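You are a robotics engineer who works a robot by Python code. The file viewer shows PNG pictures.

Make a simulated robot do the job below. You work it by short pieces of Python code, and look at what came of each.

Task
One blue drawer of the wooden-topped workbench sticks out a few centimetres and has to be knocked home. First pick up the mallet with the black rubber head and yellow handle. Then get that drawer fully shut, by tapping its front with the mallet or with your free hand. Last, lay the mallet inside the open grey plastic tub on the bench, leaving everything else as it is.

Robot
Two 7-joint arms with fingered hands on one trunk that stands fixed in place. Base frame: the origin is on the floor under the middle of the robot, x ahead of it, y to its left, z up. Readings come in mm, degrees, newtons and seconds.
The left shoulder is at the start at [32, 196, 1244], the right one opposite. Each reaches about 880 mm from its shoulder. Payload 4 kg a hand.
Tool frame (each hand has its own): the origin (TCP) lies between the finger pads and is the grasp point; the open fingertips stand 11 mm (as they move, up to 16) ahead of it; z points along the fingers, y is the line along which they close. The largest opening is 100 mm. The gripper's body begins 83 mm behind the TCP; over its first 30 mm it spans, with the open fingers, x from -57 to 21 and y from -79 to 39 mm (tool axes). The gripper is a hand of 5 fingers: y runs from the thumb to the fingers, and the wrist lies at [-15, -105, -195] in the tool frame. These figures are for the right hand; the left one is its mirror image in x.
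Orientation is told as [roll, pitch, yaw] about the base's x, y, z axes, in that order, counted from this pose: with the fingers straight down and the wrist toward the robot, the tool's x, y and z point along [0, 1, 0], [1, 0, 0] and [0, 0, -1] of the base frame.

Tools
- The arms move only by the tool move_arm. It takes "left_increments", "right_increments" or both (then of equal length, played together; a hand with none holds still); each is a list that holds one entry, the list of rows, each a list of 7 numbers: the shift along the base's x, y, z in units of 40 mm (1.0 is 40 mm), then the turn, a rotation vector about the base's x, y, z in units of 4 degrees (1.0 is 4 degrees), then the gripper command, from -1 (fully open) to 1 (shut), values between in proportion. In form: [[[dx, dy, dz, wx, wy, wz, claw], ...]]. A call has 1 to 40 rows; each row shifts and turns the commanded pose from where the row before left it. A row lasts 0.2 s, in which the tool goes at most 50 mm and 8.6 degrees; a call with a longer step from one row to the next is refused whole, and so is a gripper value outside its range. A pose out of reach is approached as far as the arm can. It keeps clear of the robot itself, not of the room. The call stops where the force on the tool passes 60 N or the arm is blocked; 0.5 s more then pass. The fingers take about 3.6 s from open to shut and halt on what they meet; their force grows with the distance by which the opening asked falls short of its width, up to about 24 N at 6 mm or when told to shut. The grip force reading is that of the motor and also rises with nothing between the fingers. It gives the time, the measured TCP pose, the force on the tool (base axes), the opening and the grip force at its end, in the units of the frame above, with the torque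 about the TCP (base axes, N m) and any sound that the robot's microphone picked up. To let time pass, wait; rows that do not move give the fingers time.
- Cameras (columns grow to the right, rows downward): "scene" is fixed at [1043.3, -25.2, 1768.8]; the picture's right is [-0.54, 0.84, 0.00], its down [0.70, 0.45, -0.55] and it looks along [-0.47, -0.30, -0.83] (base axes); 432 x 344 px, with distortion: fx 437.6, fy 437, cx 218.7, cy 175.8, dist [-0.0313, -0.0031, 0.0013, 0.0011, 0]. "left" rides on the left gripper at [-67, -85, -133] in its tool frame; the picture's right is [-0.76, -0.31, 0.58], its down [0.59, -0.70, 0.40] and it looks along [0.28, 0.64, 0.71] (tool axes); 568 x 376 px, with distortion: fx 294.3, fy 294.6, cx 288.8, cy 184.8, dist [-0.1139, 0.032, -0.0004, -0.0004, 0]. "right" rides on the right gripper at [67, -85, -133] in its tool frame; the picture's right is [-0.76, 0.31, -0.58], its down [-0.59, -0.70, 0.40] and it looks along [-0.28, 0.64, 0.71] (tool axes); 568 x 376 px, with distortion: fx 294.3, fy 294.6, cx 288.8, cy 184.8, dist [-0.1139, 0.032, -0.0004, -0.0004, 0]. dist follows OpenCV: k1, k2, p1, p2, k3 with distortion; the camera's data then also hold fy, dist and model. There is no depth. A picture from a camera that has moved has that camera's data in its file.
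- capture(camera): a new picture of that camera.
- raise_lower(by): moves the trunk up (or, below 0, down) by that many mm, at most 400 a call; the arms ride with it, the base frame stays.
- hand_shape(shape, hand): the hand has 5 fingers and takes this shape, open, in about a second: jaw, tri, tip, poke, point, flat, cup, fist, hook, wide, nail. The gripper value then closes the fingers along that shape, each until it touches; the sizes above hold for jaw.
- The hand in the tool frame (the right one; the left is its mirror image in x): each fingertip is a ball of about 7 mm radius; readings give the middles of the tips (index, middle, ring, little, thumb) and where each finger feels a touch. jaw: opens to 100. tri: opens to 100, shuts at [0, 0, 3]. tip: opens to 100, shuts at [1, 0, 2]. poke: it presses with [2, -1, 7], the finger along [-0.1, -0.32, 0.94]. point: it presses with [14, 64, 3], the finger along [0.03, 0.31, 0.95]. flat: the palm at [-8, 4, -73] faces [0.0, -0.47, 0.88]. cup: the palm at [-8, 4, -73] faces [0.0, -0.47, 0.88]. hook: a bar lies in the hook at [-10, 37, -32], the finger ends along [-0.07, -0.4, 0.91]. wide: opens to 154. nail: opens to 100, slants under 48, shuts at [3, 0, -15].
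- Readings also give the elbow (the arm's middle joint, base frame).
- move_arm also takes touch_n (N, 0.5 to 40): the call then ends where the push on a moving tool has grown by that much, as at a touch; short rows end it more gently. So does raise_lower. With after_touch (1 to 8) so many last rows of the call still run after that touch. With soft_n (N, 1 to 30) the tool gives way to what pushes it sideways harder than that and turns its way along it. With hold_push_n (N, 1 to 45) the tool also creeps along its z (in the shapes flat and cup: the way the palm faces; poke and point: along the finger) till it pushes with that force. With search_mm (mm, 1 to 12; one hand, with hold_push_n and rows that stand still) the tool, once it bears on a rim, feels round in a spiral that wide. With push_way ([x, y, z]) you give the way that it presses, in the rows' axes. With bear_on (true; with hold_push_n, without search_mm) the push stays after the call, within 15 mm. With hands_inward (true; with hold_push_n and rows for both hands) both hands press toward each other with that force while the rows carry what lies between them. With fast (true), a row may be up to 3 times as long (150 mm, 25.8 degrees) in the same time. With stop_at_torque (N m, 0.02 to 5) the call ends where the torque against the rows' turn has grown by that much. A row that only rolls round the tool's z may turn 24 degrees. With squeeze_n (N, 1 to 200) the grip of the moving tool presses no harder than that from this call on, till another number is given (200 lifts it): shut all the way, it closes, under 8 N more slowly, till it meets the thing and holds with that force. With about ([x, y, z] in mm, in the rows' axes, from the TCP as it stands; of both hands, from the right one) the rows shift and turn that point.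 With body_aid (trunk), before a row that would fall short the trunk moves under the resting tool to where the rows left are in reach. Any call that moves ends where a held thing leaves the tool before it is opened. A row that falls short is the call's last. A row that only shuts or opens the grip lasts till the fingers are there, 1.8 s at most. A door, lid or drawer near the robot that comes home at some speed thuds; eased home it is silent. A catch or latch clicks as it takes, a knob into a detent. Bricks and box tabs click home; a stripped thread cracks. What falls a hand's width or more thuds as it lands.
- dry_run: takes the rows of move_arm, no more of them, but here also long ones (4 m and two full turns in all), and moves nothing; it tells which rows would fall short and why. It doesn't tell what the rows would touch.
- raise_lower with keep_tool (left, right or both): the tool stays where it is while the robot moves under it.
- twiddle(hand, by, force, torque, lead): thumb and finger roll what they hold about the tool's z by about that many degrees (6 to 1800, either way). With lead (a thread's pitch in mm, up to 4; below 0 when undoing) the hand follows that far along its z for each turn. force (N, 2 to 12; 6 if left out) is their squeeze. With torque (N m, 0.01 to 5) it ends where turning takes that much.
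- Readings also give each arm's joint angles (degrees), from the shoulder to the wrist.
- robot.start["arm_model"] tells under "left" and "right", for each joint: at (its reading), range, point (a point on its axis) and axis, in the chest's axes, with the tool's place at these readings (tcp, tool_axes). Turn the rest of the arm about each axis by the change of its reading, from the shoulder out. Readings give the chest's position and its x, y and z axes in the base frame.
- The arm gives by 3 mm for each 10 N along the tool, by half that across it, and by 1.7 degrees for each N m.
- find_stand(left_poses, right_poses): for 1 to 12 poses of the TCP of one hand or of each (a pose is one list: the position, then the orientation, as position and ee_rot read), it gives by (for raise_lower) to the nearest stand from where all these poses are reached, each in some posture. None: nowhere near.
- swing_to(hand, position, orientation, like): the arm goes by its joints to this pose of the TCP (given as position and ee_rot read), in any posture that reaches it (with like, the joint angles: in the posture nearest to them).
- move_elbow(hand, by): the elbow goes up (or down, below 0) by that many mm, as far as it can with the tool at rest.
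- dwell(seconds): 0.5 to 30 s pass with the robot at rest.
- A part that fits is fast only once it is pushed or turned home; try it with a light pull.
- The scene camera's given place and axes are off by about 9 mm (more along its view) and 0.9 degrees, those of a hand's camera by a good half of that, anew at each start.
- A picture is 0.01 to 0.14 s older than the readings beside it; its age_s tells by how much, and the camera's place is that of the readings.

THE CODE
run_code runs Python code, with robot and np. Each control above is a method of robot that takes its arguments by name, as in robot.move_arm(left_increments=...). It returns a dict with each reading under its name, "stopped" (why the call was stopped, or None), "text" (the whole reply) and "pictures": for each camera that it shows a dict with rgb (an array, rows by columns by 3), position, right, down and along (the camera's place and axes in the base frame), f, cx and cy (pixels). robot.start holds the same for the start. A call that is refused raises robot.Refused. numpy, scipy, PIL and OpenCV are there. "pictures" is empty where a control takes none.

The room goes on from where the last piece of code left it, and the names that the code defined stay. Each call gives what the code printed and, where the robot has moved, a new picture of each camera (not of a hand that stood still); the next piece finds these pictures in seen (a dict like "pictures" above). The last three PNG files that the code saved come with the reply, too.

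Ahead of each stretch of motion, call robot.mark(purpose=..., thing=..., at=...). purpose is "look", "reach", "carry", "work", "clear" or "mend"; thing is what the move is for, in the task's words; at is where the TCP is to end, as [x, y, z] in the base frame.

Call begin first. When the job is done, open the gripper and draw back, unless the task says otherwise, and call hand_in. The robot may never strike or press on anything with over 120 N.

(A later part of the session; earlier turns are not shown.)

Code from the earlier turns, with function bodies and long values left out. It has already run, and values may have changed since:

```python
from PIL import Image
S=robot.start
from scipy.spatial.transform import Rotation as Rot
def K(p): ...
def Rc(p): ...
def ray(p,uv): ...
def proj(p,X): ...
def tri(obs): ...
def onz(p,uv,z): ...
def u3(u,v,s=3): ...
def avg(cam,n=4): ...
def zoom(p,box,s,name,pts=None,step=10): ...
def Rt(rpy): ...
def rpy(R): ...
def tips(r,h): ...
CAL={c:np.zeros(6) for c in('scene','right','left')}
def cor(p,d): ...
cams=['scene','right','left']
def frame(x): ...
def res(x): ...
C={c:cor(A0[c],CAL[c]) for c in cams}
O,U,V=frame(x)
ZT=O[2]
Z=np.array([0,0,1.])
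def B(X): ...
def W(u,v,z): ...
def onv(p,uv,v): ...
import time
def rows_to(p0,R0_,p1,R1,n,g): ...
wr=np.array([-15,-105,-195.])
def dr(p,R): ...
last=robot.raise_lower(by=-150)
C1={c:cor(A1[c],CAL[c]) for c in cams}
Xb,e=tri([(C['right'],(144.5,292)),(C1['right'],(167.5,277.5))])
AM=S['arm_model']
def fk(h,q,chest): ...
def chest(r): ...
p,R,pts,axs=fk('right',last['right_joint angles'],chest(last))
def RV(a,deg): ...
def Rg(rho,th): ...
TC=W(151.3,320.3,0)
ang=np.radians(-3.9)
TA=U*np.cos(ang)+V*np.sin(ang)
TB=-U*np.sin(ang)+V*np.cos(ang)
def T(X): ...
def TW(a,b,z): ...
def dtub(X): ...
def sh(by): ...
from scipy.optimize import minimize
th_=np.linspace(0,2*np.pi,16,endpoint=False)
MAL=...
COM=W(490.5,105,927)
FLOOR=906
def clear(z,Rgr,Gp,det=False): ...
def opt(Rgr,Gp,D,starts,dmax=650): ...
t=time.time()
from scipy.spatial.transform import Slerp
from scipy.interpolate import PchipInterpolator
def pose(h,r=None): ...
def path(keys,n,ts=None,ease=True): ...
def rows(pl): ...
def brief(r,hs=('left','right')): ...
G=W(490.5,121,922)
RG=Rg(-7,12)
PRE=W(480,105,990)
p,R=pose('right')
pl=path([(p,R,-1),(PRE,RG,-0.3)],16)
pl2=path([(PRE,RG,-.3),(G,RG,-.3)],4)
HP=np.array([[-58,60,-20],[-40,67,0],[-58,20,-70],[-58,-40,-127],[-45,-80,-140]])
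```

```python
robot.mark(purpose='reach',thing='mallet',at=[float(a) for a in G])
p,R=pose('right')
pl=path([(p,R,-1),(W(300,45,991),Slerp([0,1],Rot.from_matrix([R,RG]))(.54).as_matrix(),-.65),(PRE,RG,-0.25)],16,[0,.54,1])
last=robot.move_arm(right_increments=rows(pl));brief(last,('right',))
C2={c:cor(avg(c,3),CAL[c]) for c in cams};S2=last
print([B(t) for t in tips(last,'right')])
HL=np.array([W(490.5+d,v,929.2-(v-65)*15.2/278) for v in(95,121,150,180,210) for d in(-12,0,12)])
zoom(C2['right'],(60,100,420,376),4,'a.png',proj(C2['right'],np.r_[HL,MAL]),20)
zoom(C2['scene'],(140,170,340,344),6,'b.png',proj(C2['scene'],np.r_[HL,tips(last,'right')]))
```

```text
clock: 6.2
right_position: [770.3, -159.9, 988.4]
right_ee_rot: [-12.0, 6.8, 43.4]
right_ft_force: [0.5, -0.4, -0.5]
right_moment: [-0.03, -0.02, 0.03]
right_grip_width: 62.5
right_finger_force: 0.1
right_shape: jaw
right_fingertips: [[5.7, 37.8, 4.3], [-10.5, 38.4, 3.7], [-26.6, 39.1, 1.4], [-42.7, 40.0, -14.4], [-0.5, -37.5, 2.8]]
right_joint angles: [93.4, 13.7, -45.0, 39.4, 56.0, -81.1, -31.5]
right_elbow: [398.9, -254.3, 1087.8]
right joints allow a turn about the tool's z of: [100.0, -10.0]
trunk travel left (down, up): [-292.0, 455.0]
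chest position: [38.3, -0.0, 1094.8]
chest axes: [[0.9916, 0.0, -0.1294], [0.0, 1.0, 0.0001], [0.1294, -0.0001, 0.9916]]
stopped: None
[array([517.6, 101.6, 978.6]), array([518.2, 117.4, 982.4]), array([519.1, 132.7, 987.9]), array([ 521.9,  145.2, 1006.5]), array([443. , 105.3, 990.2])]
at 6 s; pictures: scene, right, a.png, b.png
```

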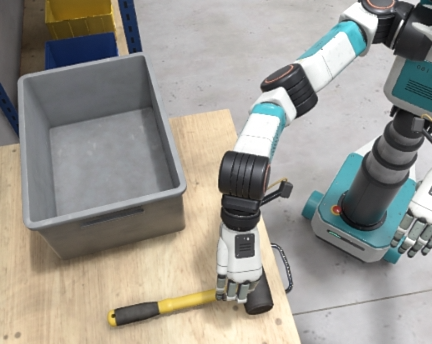

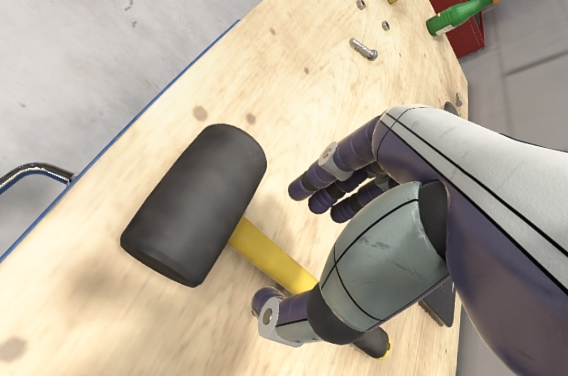

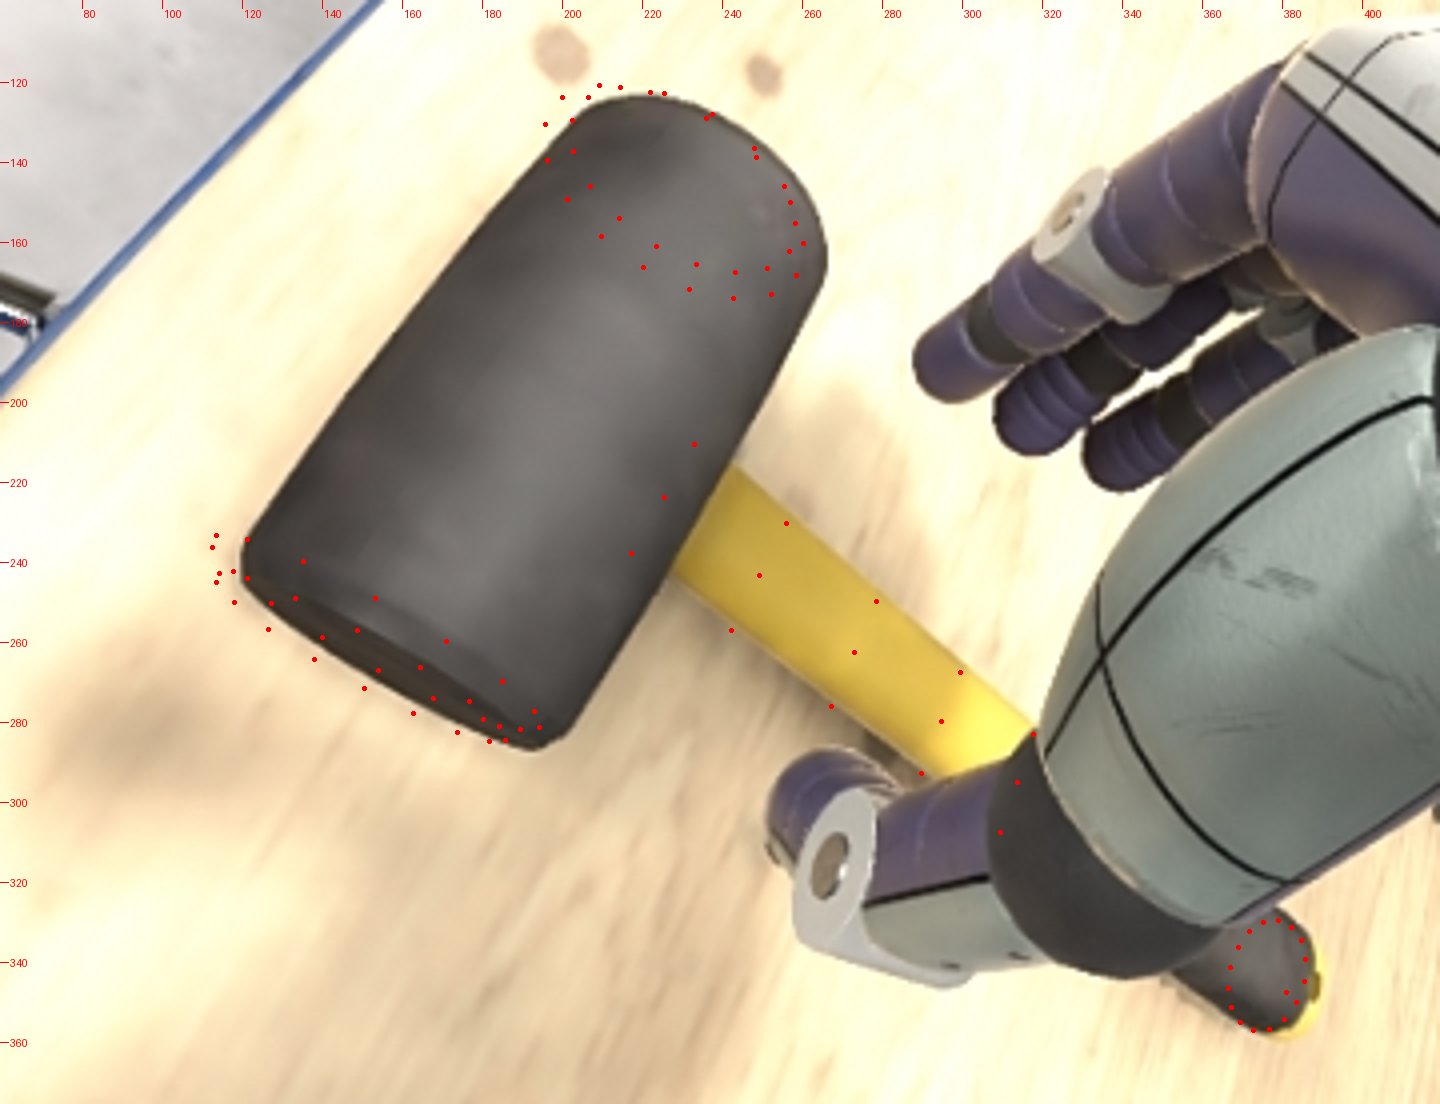

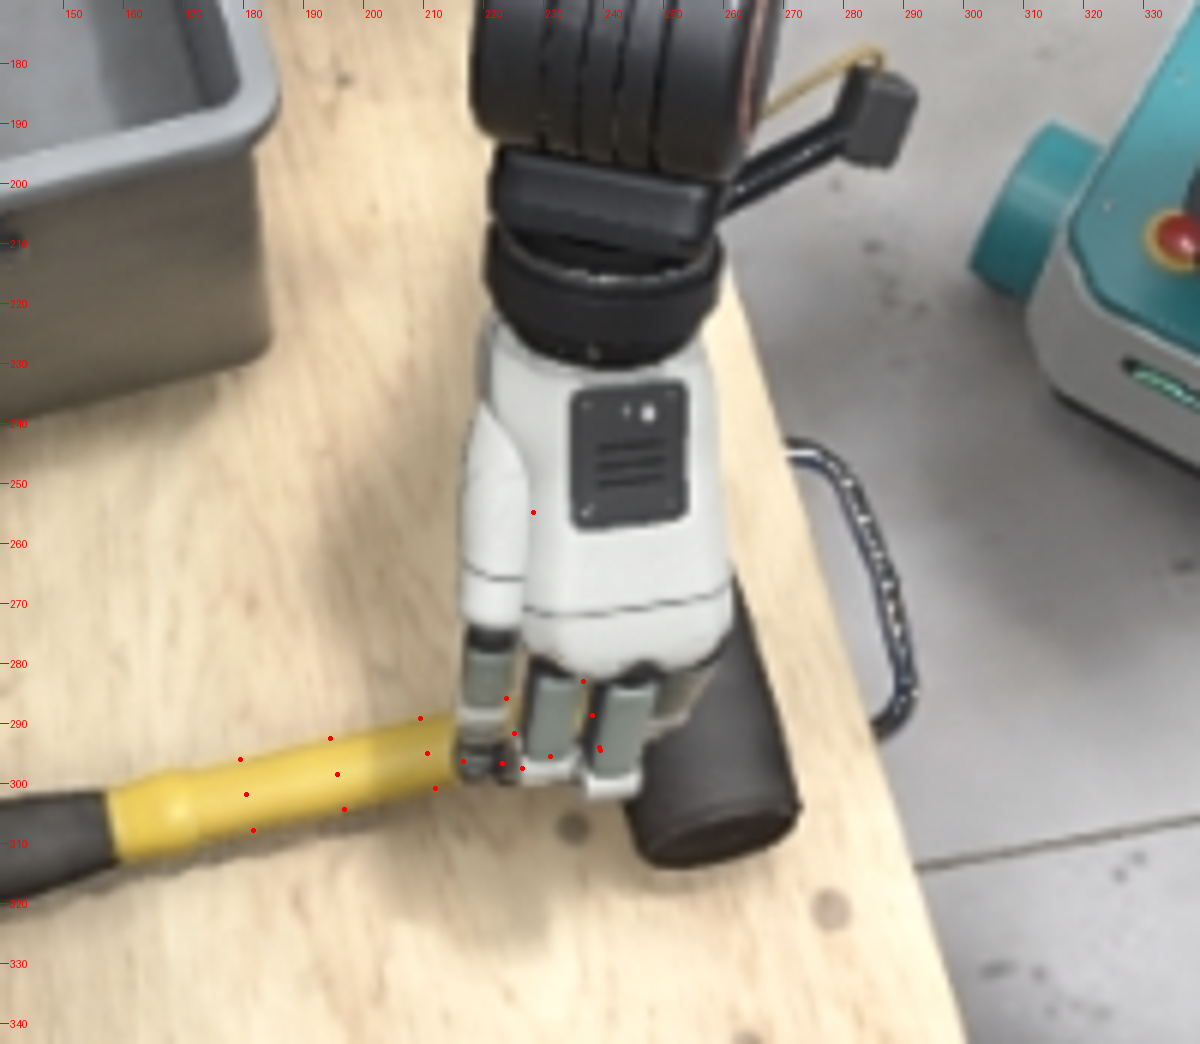

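```python
print(B(onz(C2['right'],(199.8,113),ZT)),B(onz(C2['right'],(12,349),ZT)))
G=W(490.8,122,922.5)
robot.mark(purpose='reach',thing='mallet',at=[float(a) for a in G])
p,R=pose('right')
pl=path([(p,R,-.25),(W(487,117,955),RG,-.2),(G,RG,-0.1)],7)
last=robot.move_arm(right_increments=rows(pl));brief(last,('right',))
print(B(last['right_position']),[B(t) for t in tips(last,'right')])
if last['stopped'] is None and np.linalg.norm(last['right_ft_force'])<4 and np.linalg.norm(np.array(last['right_position'])-G)<4:
    last=robot.move_arm(right_increments=[[[0,0,0,0,0,0,1]]*2]);brief(last,('right',))
```

```text
[563.9  35.5 901.7] [372.1  36.1 901.7]
clock: 8.7
right_position: [787.5, -163.3, 924.6]
right_ee_rot: [-11.9, 6.8, 43.8]
right_ft_force: [-0.4, 0.2, 0.3]
right_moment: [0.01, 0.01, 0.0]
right_grip_width: 55.8
right_finger_force: 0.1
right_shape: jaw
right_fingertips: [[5.5, 33.7, 3.6], [-10.7, 33.7, 3.9], [-27.2, 36.2, 1.1], [-42.9, 36.0, -14.4], [-0.2, -35.1, 3.1]]
right_joint angles: [90.8, 10.5, -44.5, 29.3, 55.4, -72.8, -38.1]
right_elbow: [400.3, -237.1, 1073.7]
right joints allow a turn about the tool's z of: [100.0, 0.0]
trunk travel left (down, up): [-292.0, 455.0]
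chest position: [38.3, 0.1, 1094.8]
chest axes: [[0.9916, 0.0, -0.1294], [0.0, 1.0, 0.0], [0.1294, -0.0001, 0.9916]]
stopped: None
[490.3 119.8 924.6] [array([523.3, 115.9, 916. ]), array([523.3, 131.8, 919. ]), array([526.2, 147.5, 924.8]), array([527.9, 159.7, 943.1]), array([455.1, 119.9, 925.8])]
clock: 11.6
right_position: [789.7, -164.1, 923.8]
right_ee_rot: [-11.9, 6.9, 43.8]
right_ft_force: [1.2, 0.2, -0.4]
right_mean force: [0.64, 0.43, -0.03]
right_moment: [-0.08, 0.05, 0.01]
right_grip_width: 13.6
right_finger_force: 24.3
right_shape: jaw
right_fingertips: [[8.2, 13.8, 3.8], [-10.7, 15.9, 3.4], [-26.6, 15.8, 0.2], [-42.9, 10.2, -10.6], [-0.1, -16.0, 2.7]]
right_touch: [[8.3, 10.8, -1.4], [-11.5, 11.2, 3.6], [-26.7, 11.5, 1.2], -, [0.0, -11.5, 2.4]]
right_joint angles: [90.8, 10.4, -44.5, 29.0, 55.4, -72.7, -38.2]
right_elbow: [400.2, -236.0, 1071.9]
right joints allow a turn about the tool's z of: [100.0, 0.0]
trunk travel left (down, up): [-292.0, 455.0]
chest position: [38.6, 0.1, 1094.8]
chest axes: [[0.9915, 0.0, -0.1297], [0.0, 1.0, 0.0], [0.1297, 0.0, 0.9915]]
stopped: None
at 12 s; pictures: scene, right
```

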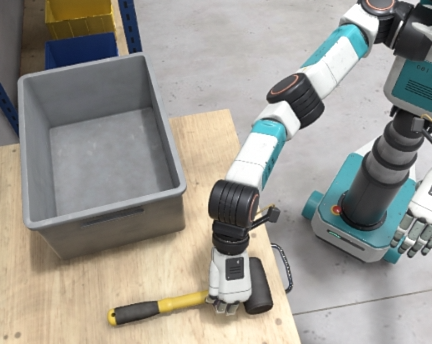

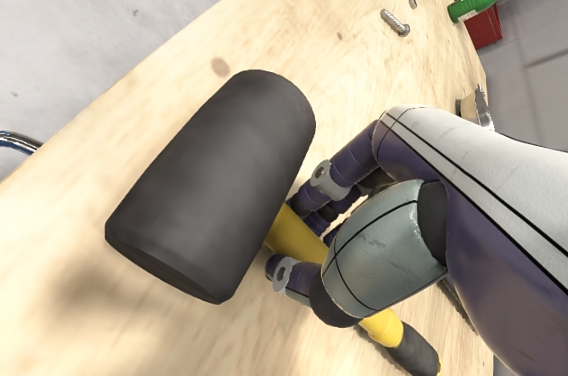

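```python
S3=last;C3={c:cor(seen[c],CAL[c]) for c in('scene','right')}
p,R=pose('right');GP,GR=p,R
UP=W(480,105,1000)
robot.mark(purpose='carry',thing='mallet',at=[float(a) for a in UP])
pl=path([(p,R,1),(W(489,119,945),R,1),(UP,R,1)],7,[0,.35,1])
rw=rows(pl);rw[0]+=[[0,0,0,0,0,0,1]]*2
last=robot.move_arm(right_increments=rw);brief(last,('right',))
```

```text
clock: 13.5
right_position: [771.0, -159.3, 996.8]
right_ee_rot: [-12.0, 6.8, 43.8]
right_ft_force: [1.1, -0.2, -4.1]
right_mean force: [0.2, -0.37, -4.5]
right_moment: [-0.03, -0.05, 0.01]
right_grip_width: 13.3
right_finger_force: 23.6
right_shape: jaw
right_fingertips: [[7.1, 13.6, 3.8], [-11.7, 15.8, 2.6], [-26.8, 15.1, 0.1], [-42.9, 10.2, -10.6], [0.6, -17.5, 2.8]]
right_touch: [[7.7, 11.5, -2.7], [-11.3, 10.8, 3.0], [-27.2, 10.0, 0.8], -, [1.3, -12.3, 1.9]]
right_joint angles: [94.3, 12.8, -43.4, 37.8, 54.9, -81.7, -32.8]
right_elbow: [400.3, -252.8, 1095.0]
right joints allow a turn about the tool's z of: [100.0, -10.0]
trunk travel left (down, up): [-292.0, 455.0]
chest position: [38.8, 0.1, 1094.8]
chest axes: [[0.9915, 0.0, -0.1299], [0.0, 1.0, 0.0], [0.1299, -0.0001, 0.9915]]
stopped: None
at 14 s; pictures: scene, right
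```

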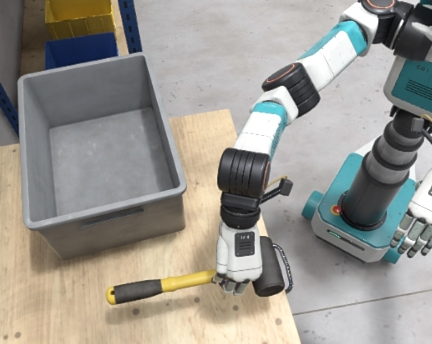

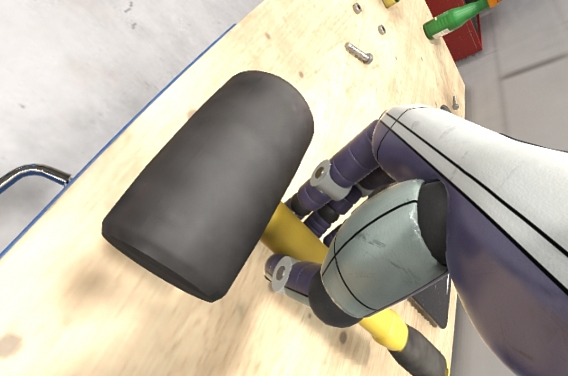

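```python
S4=last;C4={c:cor(avg(c,2),CAL[c]) for c in('scene','right')}
p,R=pose('left')
RP=Rt([0,-55,-45]);PP=W(265,-45,762)
plL=path([(p,R,-1),(W(330,-150,830),Slerp([0,1],Rot.from_matrix([R,RP]))(.7).as_matrix(),-1),(PP,RP,-1)],15,[0,.65,1])
pl2=path([(PP,RP,-1),(W(265,70,762),RP,-1)],5)
print(robot.dry_run(left_increments=rows(plL+pl2[1:]))['text'])
for p_,R_,g in plL: print(B(p_),rpy(R_),p_+R_@[15,-105,-195])
print(np.abs(np.array(rows(plL))).max(1))
```

```text
every row is in reach
left fingertips at the last pose, as now bent (base frame): [[611.0, -314.0, 808.0], [626.0, -305.0, 807.0], [636.0, -291.0, 810.0], [633.0, -266.0, 818.0], [571.0, -266.0, 714.0]]
[ 463.3 -239.3 1020.7] [0.  0.1 0. ] [ 409.6   86.4 1215.9]
[ 455.8 -238.  1008.5] [-0.8 -1.8 -1.5] [ 399.3   85.8 1199.9]
[ 445.6 -235.2  991.9] [-1.8 -4.6 -3.6] [ 386.    84.5 1177.3]
[ 433.  -230.6  971.8] [-2.9 -8.1 -6.2] [ 371.3   82.5 1149.1]
[ 418.6 -223.5  949.3] [ -4.  -12.1  -9.1] [ 356.9   79.4 1116.4]
[ 402.9 -213.8  925.6] [ -5.  -16.7 -12.3] [ 343.9   74.9 1080.2]
[ 386.3 -201.6  901.6] [ -5.8 -21.7 -15.7] [ 333.5   69.  1041.7]
[ 369.1 -187.2  878. ] [ -6.3 -26.8 -19.3] [ 326.2   61.7 1002. ]
[ 351.7 -171.2  855.6] [ -6.4 -32.1 -23.1] [322.2  52.9 962.5]
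[ 334.3 -154.3  834.9] [ -6.1 -37.3 -27.1] [321.4  42.9 924.2]
[ 317.8 -136.2  816.4] [ -5.5 -41.5 -30.6] [323.9  29.5 891. ]
[ 303.2 -115.3  800.3] [ -4.6 -45.2 -33.9] [330.9  13.7 861.9]
[290.5 -93.9 786.7] [ -3.5 -48.5 -37.2] [340.3  -2.5 836.6]
[279.7 -73.9 775.8] [ -2.3 -51.3 -40.2] [350.5 -17.7 815.5]
[271.1 -57.2 767.6] [ -1.  -53.5 -42.9] [359.7 -30.5 799.2]
[265. -45. 762.] [  0. -55. -45.] [366.7 -40.1 787.8]
[[0.2 0.6 0.6 0.5 1.2 1.  1. ]]
at 14 s; pictures: scene
```

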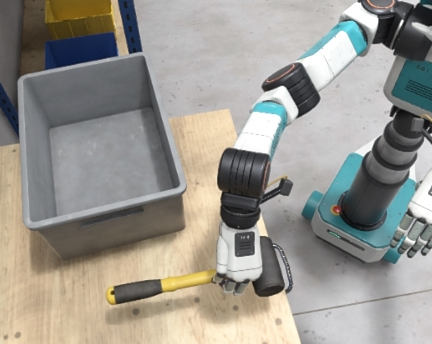

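```python
robot.mark(purpose='reach',thing='blue drawer',at=[float(a) for a in PP])
last=robot.hand_shape(shape='fist',hand='left');print(last['left_fingertips'],last['left_grip_width'],last['stopped'])
last=robot.move_arm(left_increments=rows(plL));brief(last)
print(B(last['left_position']),[B(t) for t in tips(last,'left')])
S5=last;C5={c:cor(avg(c,2),CAL[c]) for c in cams}
DP=[W(100,-5,745),W(100,-5,860),W(735,-5,745),W(735,-5,860),W(355.3,-5,801),W(483,-5,801),W(200,0,867),W(200,0,902),W(200,-5,745)]
zoom(C5['left'],(0,0,568,376),3,'a.png',proj(C5['left'],DP),20)
```

```text
[[-4.6, -15.5, -38.7], [10.6, -17.8, -42.0], [24.6, -20.2, -41.1], [36.3, -17.6, -45.5], [-21.9, 20.7, -18.1]] 0.2 None
clock: 19.3
left_position: [512.6, -206.0, 764.7]
left_ee_rot: [0.2, -55.0, -45.1]
left_ft_force: [0.1, 0.0, -0.6]
left_moment: [0.02, 0.02, -0.02]
left_grip_width: 0.2
left_finger_force: 0.1
left_shape: fist
left_fingertips: [[-2.5, -16.0, -44.4], [10.1, -18.9, -45.4], [22.7, -22.1, -48.8], [34.0, -18.7, -55.1], [-20.9, 17.2, -18.4]]
left_joint angles: [42.2, 15.3, -76.6, 95.1, -57.8, -28.5, 94.5]
left_elbow: [255.8, 259.4, 815.8]
right_position: [771.1, -159.2, 996.7]
right_ee_rot: [-12.0, 6.8, 43.8]
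right_ft_force: [0.9, 0.1, -4.8]
right_moment: [-0.04, -0.04, 0.01]
right_grip_width: 12.0
right_finger_force: 24.6
right_shape: jaw
right_fingertips: [[4.6, 12.2, 3.4], [-9.6, 12.4, 3.0], [-27.4, 13.7, -0.1], [-42.9, 10.2, -10.6], [0.0, -17.3, 3.2]]
right_touch: [[6.4, 10.6, -2.6], [-10.9, 9.3, 0.7], [-27.0, 8.9, 2.0], -, [0.1, -12.9, 2.3]]
right_joint angles: [94.3, 12.8, -43.4, 37.8, 54.9, -81.7, -32.8]
right_elbow: [397.9, -251.3, 1093.4]
left joints allow a turn about the tool's z of: [300.0, -80.0]
trunk travel left (down, up): [-292.0, 455.0]
chest position: [38.6, -0.0, 1095.2]
chest axes: [[0.9916, -0.0001, -0.1295], [0.0001, 1.0, 0.0001], [0.1295, -0.0001, 0.9916]]
stopped: None
[265.8 -44.5 764.7] [array([263.3, -90. , 777.1]), array([275.9, -92.5, 775.3]), array([288.5, -97.1, 774.6]), array([ 299.7, -100.4,  781.1]), array([244.9, -49.7, 789.3])]
at 19 s; pictures: scene, left, a.png
```

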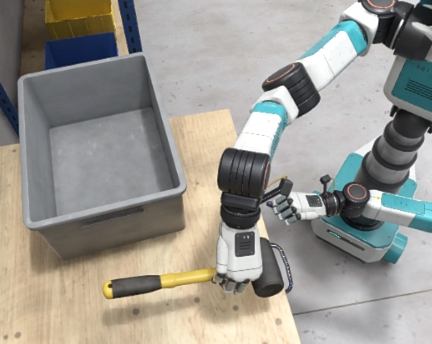

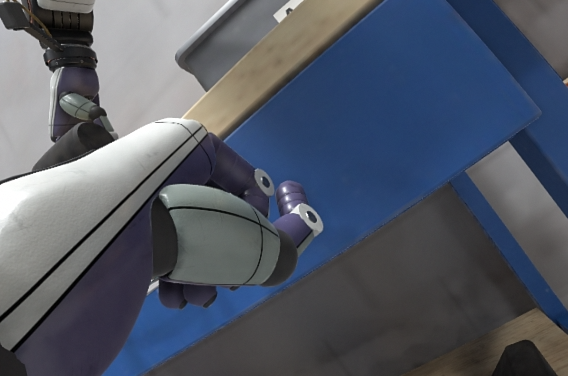

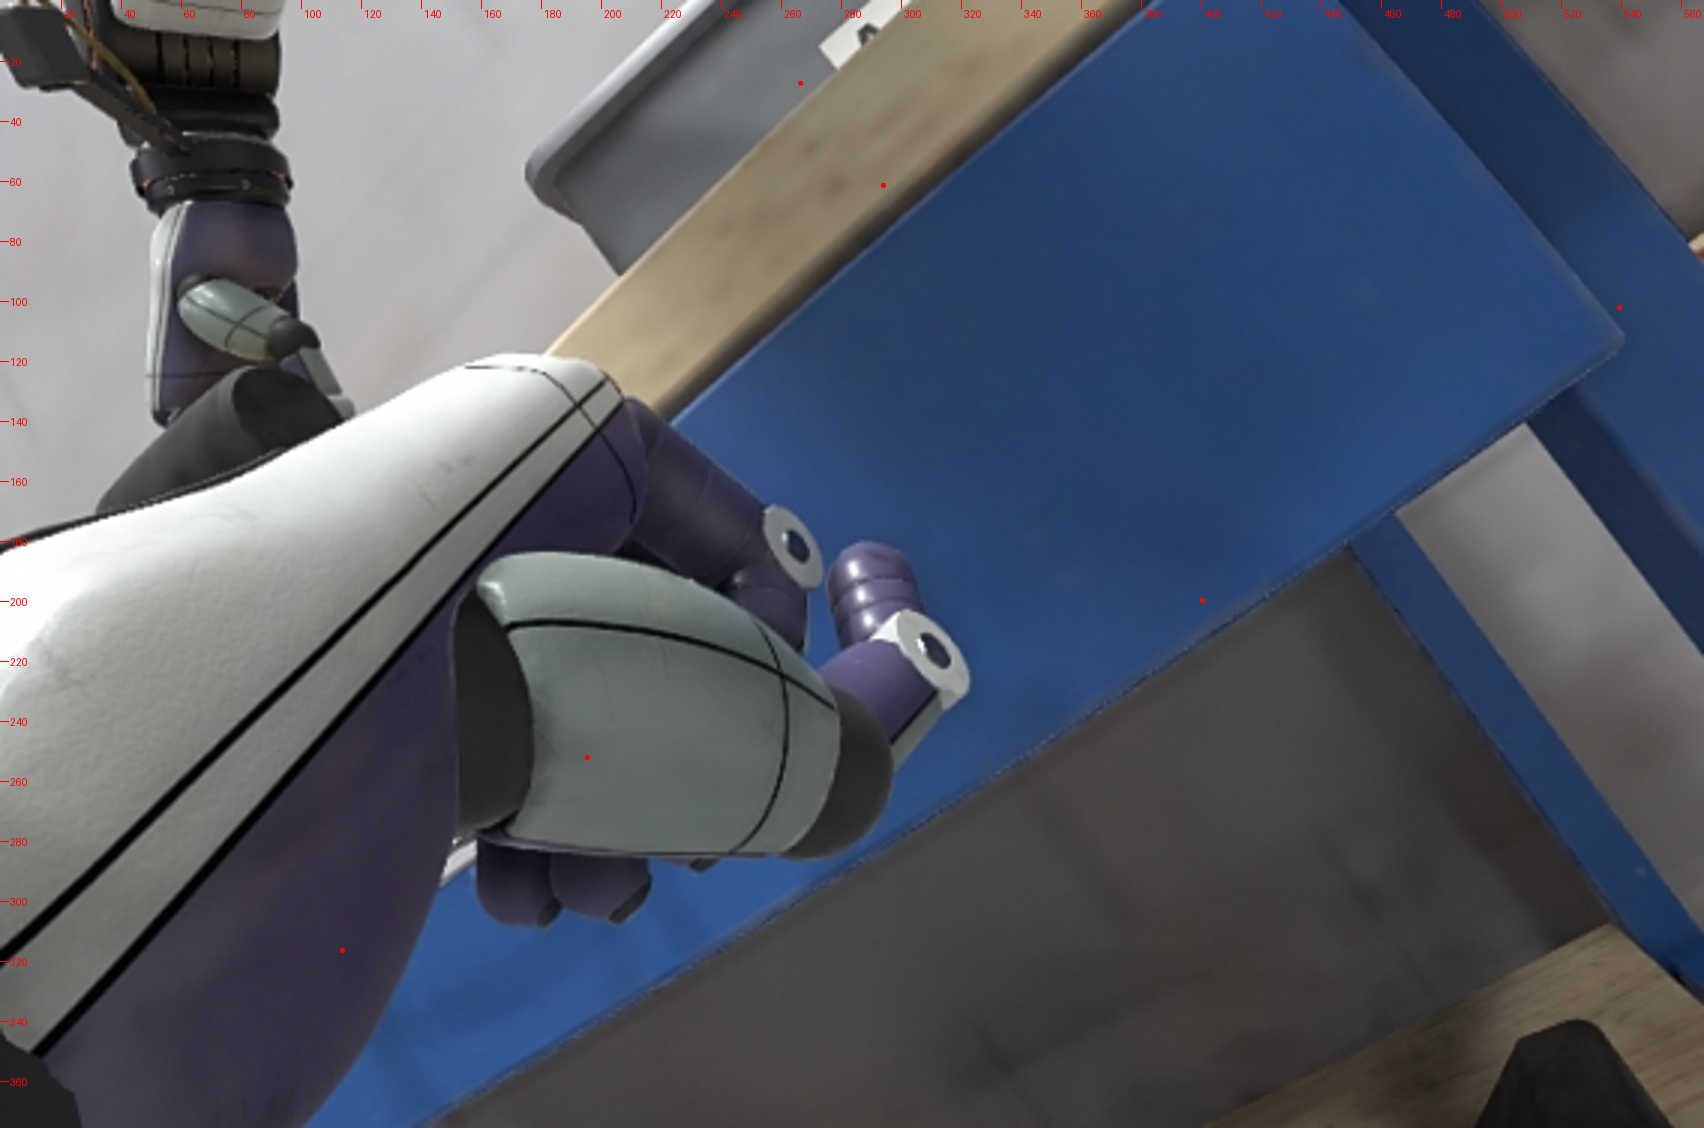

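```python
im=np.concatenate([c['right']['rgb'][40:376,80:480] for c in(C3,C4,C5)],1);Image.fromarray(im).resize((1800,504),Image.BICUBIC).save('a.png')
im=np.concatenate([c['scene']['rgb'][225:335,90:310] for c in(C3,C4,C5)],0);Image.fromarray(im).resize((880,1320),Image.BICUBIC).save('b.png')
zoom(C5['right'],(80,40,480,376),4,'c.png',None,20)
Xb,e=tri([(C['right'],(144.5,292)),(C1['right'],(167.5,277.5)),(C5['left'],(542,112.5))]);print('open drawer BR',B(Xb),e)
print(B(onv(C5['left'],(260,41),0)),B(onv(C5['left'],(300,62),0)),B(onv(C5['left'],(300,72),-4)))
```

```text
open drawer BR [101.4  -1.7 738.6] [[0.1, -0.1], [-0.2, 0.4], [-0.7, 0.3]]
[210.    0.  897.3] [197.    0.  863.4] [201.3  -4.  856. ]
at 19 s; pictures: a.png, b.png, c.png
```

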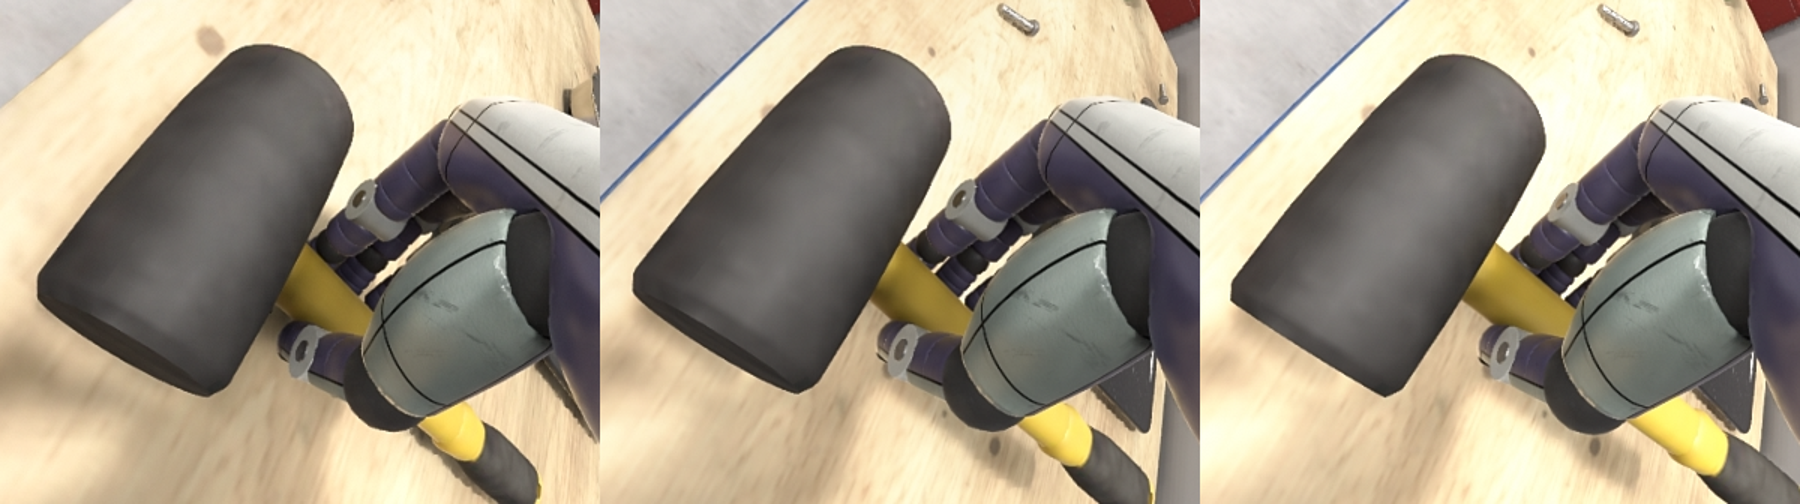

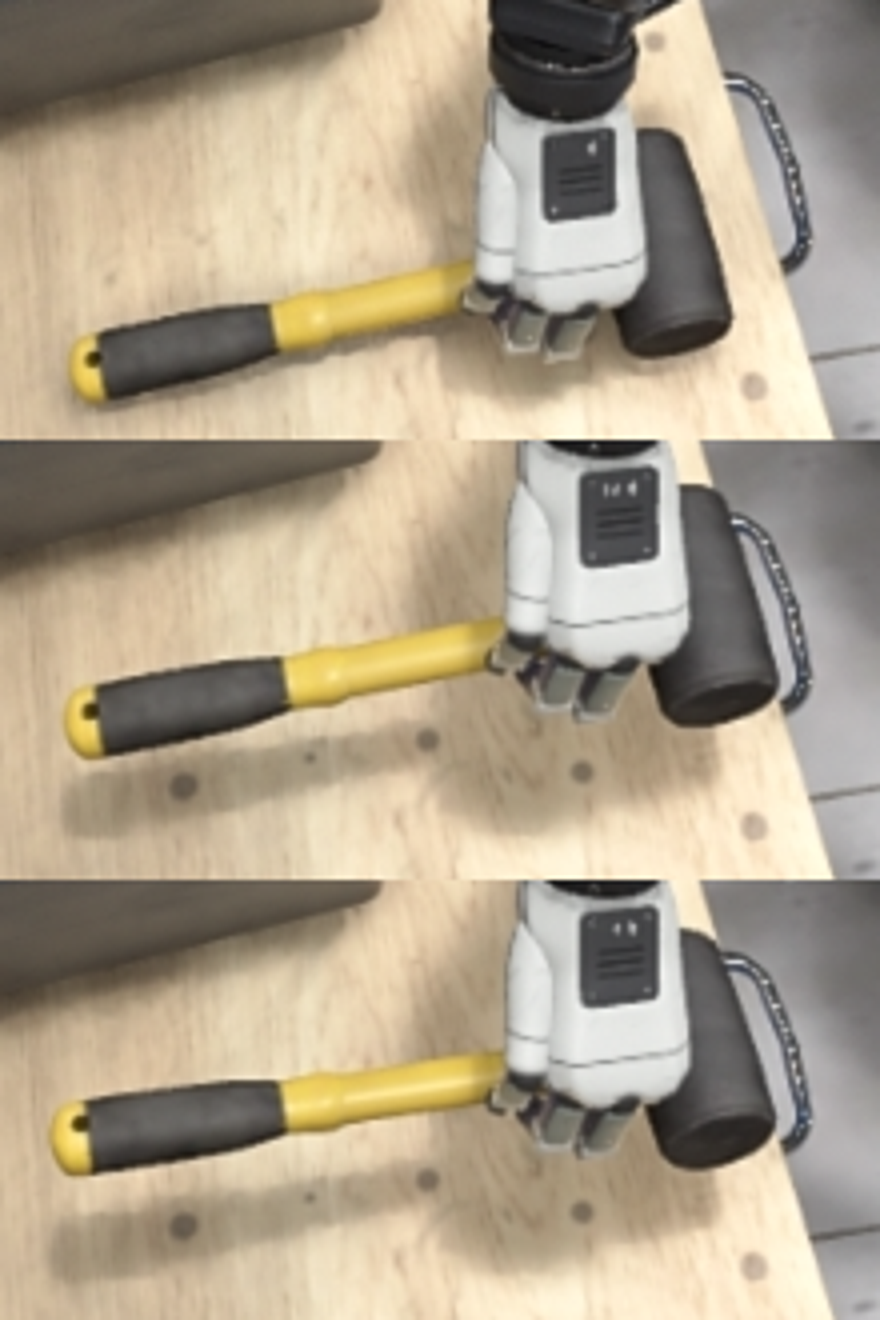

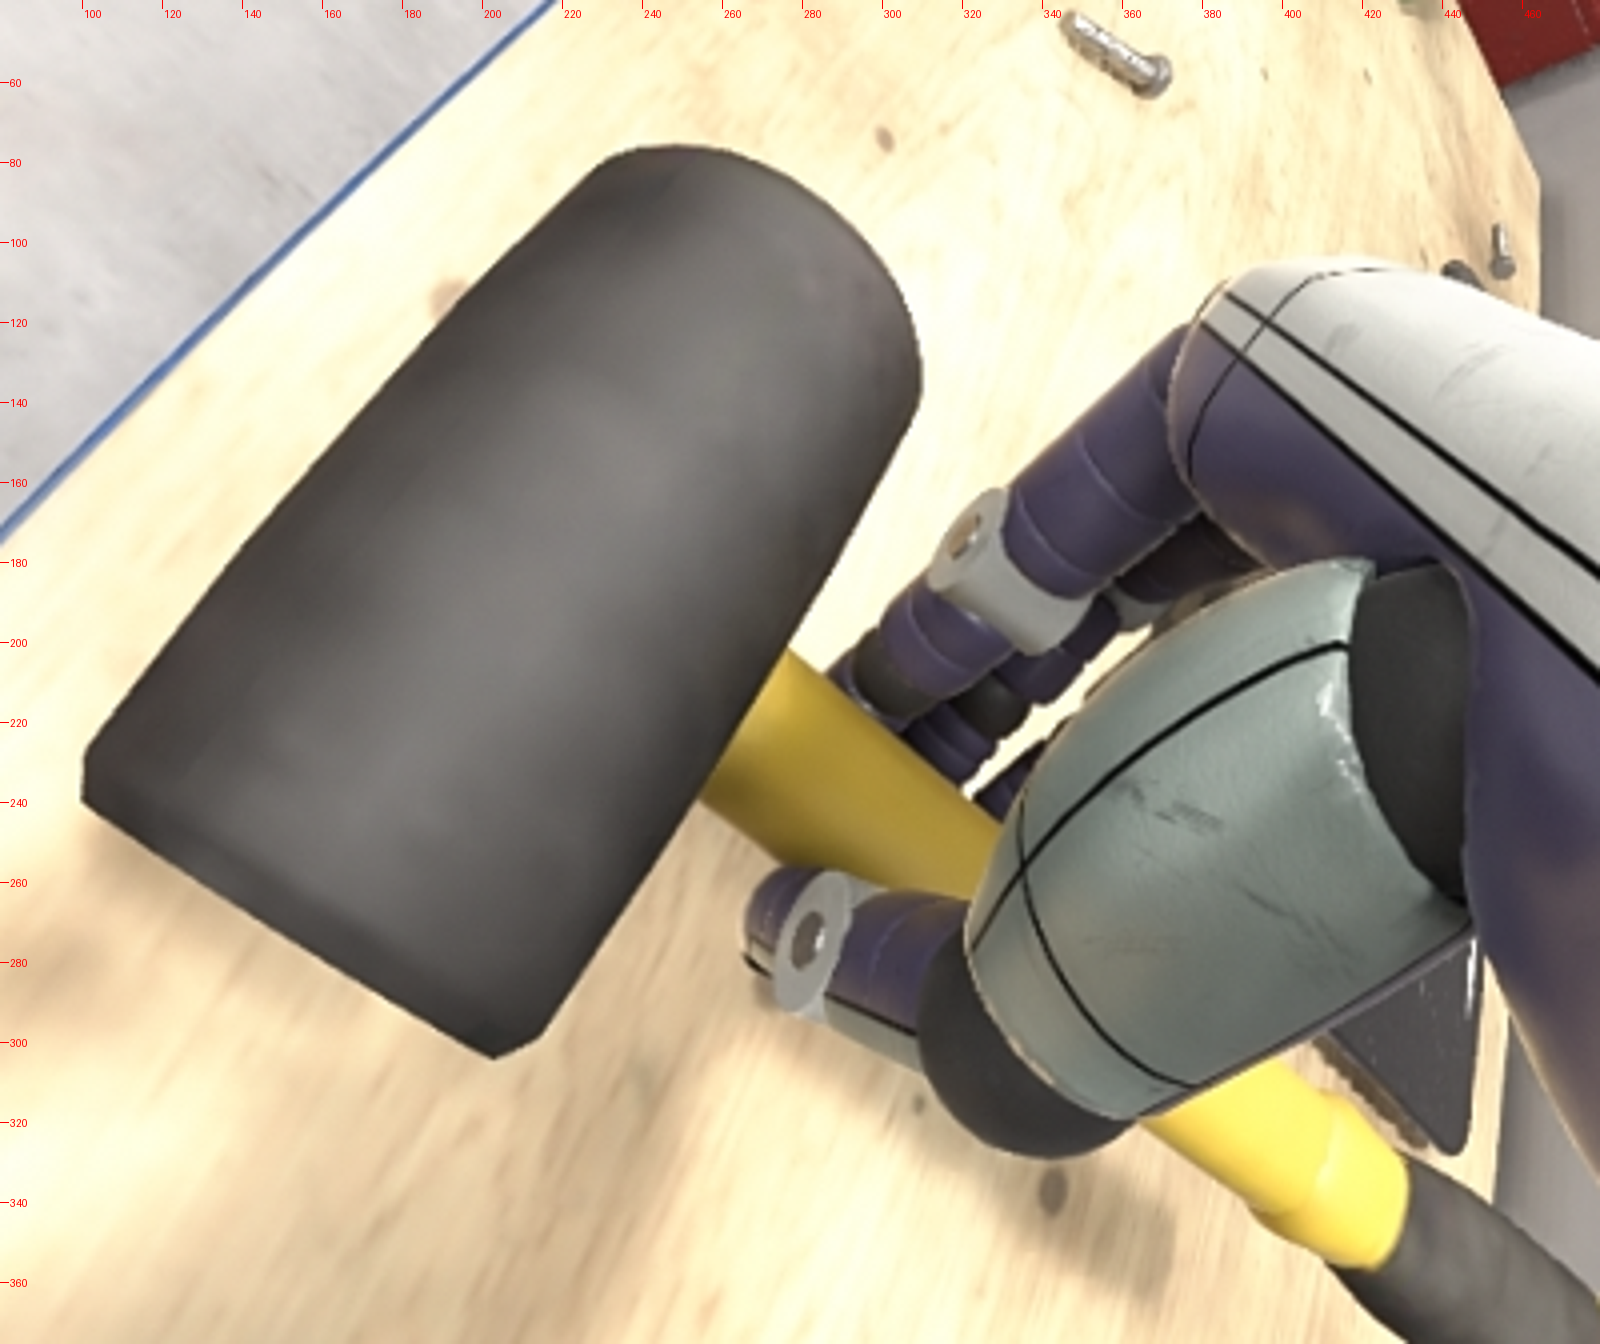

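```python
END=W(265,62,762)
robot.mark(purpose='work',thing='blue drawer',at=[float(a) for a in END])
p,R=pose('left')
pl=path([(p,R,-1),(END,R,-1)],22,ease=False)
last=robot.move_arm(left_increments=rows(pl),touch_n=25);brief(last)
print(B(last['left_position']),[B(t) for t in tips(last,'left')],np.array(last['left_ft_force'])@V)
S6=last
```

```text
clock: 24.3
left_position: [584.9, -277.1, 759.9]
left_ee_rot: [0.4, -55.2, -45.7]
left_ft_force: [-8.2, 7.3, -2.4]
left_moment: [-0.2, -0.26, -0.17]
left_grip_width: 0.2
left_finger_force: 0.0
left_shape: fist
left_fingertips: [[-3.3, -15.5, -42.9], [10.1, -18.9, -45.4], [22.7, -22.1, -48.8], [34.0, -18.7, -55.1], [-19.7, 15.5, -20.0]]
left_touch: [-, -, -, -, [-16.2, 21.6, -13.5]]
left_joint angles: [47.2, -0.9, -72.2, 69.2, -72.2, -19.8, 109.7]
left_elbow: [285.7, 160.4, 835.8]
right_position: [770.5, -158.9, 997.1]
right_ee_rot: [-12.0, 6.8, 43.8]
right_ft_force: [-0.3, 0.0, -4.5]
right_moment: [-0.05, -0.06, -0.02]
right_grip_width: 11.9
right_finger_force: 24.7
right_shape: jaw
right_fingertips: [[4.6, 12.2, 3.4], [-11.4, 13.6, 3.0], [-27.4, 13.7, -0.1], [-42.9, 10.2, -10.6], [0.0, -17.3, 3.2]]
right_touch: [[6.1, 10.5, -3.2], [-11.6, 9.1, 0.6], [-26.6, 8.7, 1.6], -, [0.3, -12.9, 1.8]]
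right_joint angles: [94.2, 12.8, -43.4, 37.7, 54.9, -81.6, -32.9]
right_elbow: [397.9, -251.3, 1093.4]
left joints allow a turn about the tool's z of: [100.0, -60.0]
trunk travel left (down, up): [-292.0, 455.0]
chest position: [38.3, 0.7, 1095.2]
chest axes: [[0.9917, -0.0001, -0.1288], [0.0001, 1.0, -0.0004], [0.1288, 0.0004, 0.9917]]
heard: click
stopped: None
[266.6  56.9 759.9] [array([263.6,  12.8, 771.6]), array([277. ,   8.9, 770.3]), array([289.6,   4.4, 769.7]), array([300.9,   1.3, 776.1]), array([246.9,  49.2, 784. ])] -10.96050826861956
at 24 s; pictures: scene, left
```

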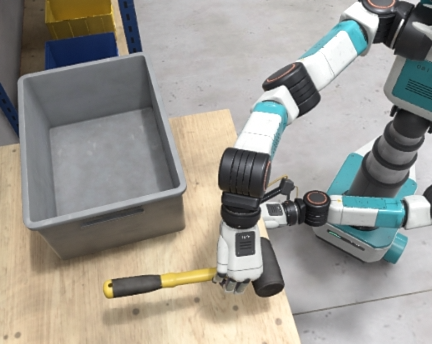

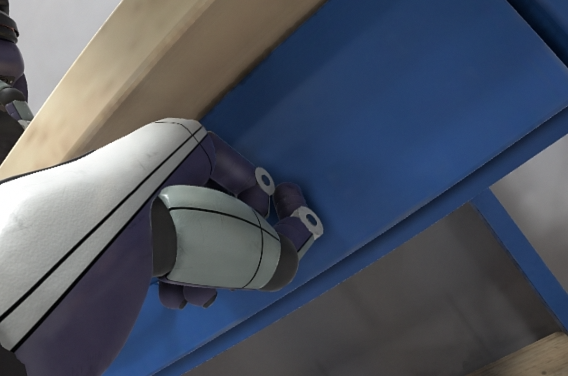

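```python
C6={c:cor(avg(c,3),CAL[c]) for c in cams}
print('shut drawer bottom edge',[B(onz(C1['left'],uv,738.6)) for uv in[(212,126),(245,123),(275,120.3)]],'open',B(onz(C1['left'],(303.3,141.5),738.6)))
robot.mark(purpose='work',thing='blue drawer',at=[float(a) for a in W(265,66,762)])
st=[*map(float,V*2/40),0,0,0,-1]
last=robot.move_arm(left_increments=[[st,st]],touch_n=20);brief(last,('left',))
print(B(last['left_position']),[B(t) for t in tips(last,'left')],np.array(last['left_ft_force'])@V)
S7=last;C7={c:cor(avg(c,3),CAL[c]) for c in cams}
def gam(p,g=.6):
    q=dict(p);q['rgb']=(255*(p['rgb']/255.)**g).astype(np.uint8);return q
zoom(gam(C6['left']),(280,0,568,280),5,'a.png',None,20)
zoom(gam(C7['left']),(280,0,568,280),5,'b.png',None,20)
zoom(C7['right'],(0,0,568,376),3,'c.png',None,20)
```

```text
shut drawer bottom edge [array([1109.7,   55.6,  738.6]), array([958.6,  55.8, 738.6]), array([849.4,  56.3, 738.6])] open [740.1  -3.2 738.6]
clock: 25.2
left_position: [581.2, -278.5, 760.9]
left_ee_rot: [0.5, -55.6, -46.1]
left_ft_force: [-17.7, 18.0, -2.8]
left_moment: [-0.39, -0.45, -0.36]
left_grip_width: 0.2
left_finger_force: 0.0
left_shape: fist
left_fingertips: [[-3.3, -15.5, -42.9], [10.1, -18.9, -45.4], [22.7, -22.1, -48.8], [34.0, -18.7, -55.1], [-19.2, 14.9, -19.3]]
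left_touch: [-, -, -, -, [-17.1, 23.3, -12.1]]
left_joint angles: [48.1, -0.5, -73.9, 69.0, -73.8, -20.6, 112.9]
left_elbow: [287.7, 168.0, 838.8]
left joints allow a turn about the tool's z of: [100.0, -60.0]
trunk travel left (down, up): [-292.0, 455.0]
chest position: [37.1, 0.9, 1094.6]
chest axes: [[0.9918, -0.0002, -0.128], [0.0001, 1.0, -0.0012], [0.128, 0.0011, 0.9918]]
stopped: None
[263.   55.3 760.9] [array([260.2,  11.1, 772.3]), array([273.6,   7.3, 771. ]), array([286.3,   2.8, 770.3]), array([297.6,  -0.3, 776.8]), array([243.8,  47.6, 784. ])] -25.24358987572722
at 25 s; pictures: scene, a.png, b.png, c.png
```

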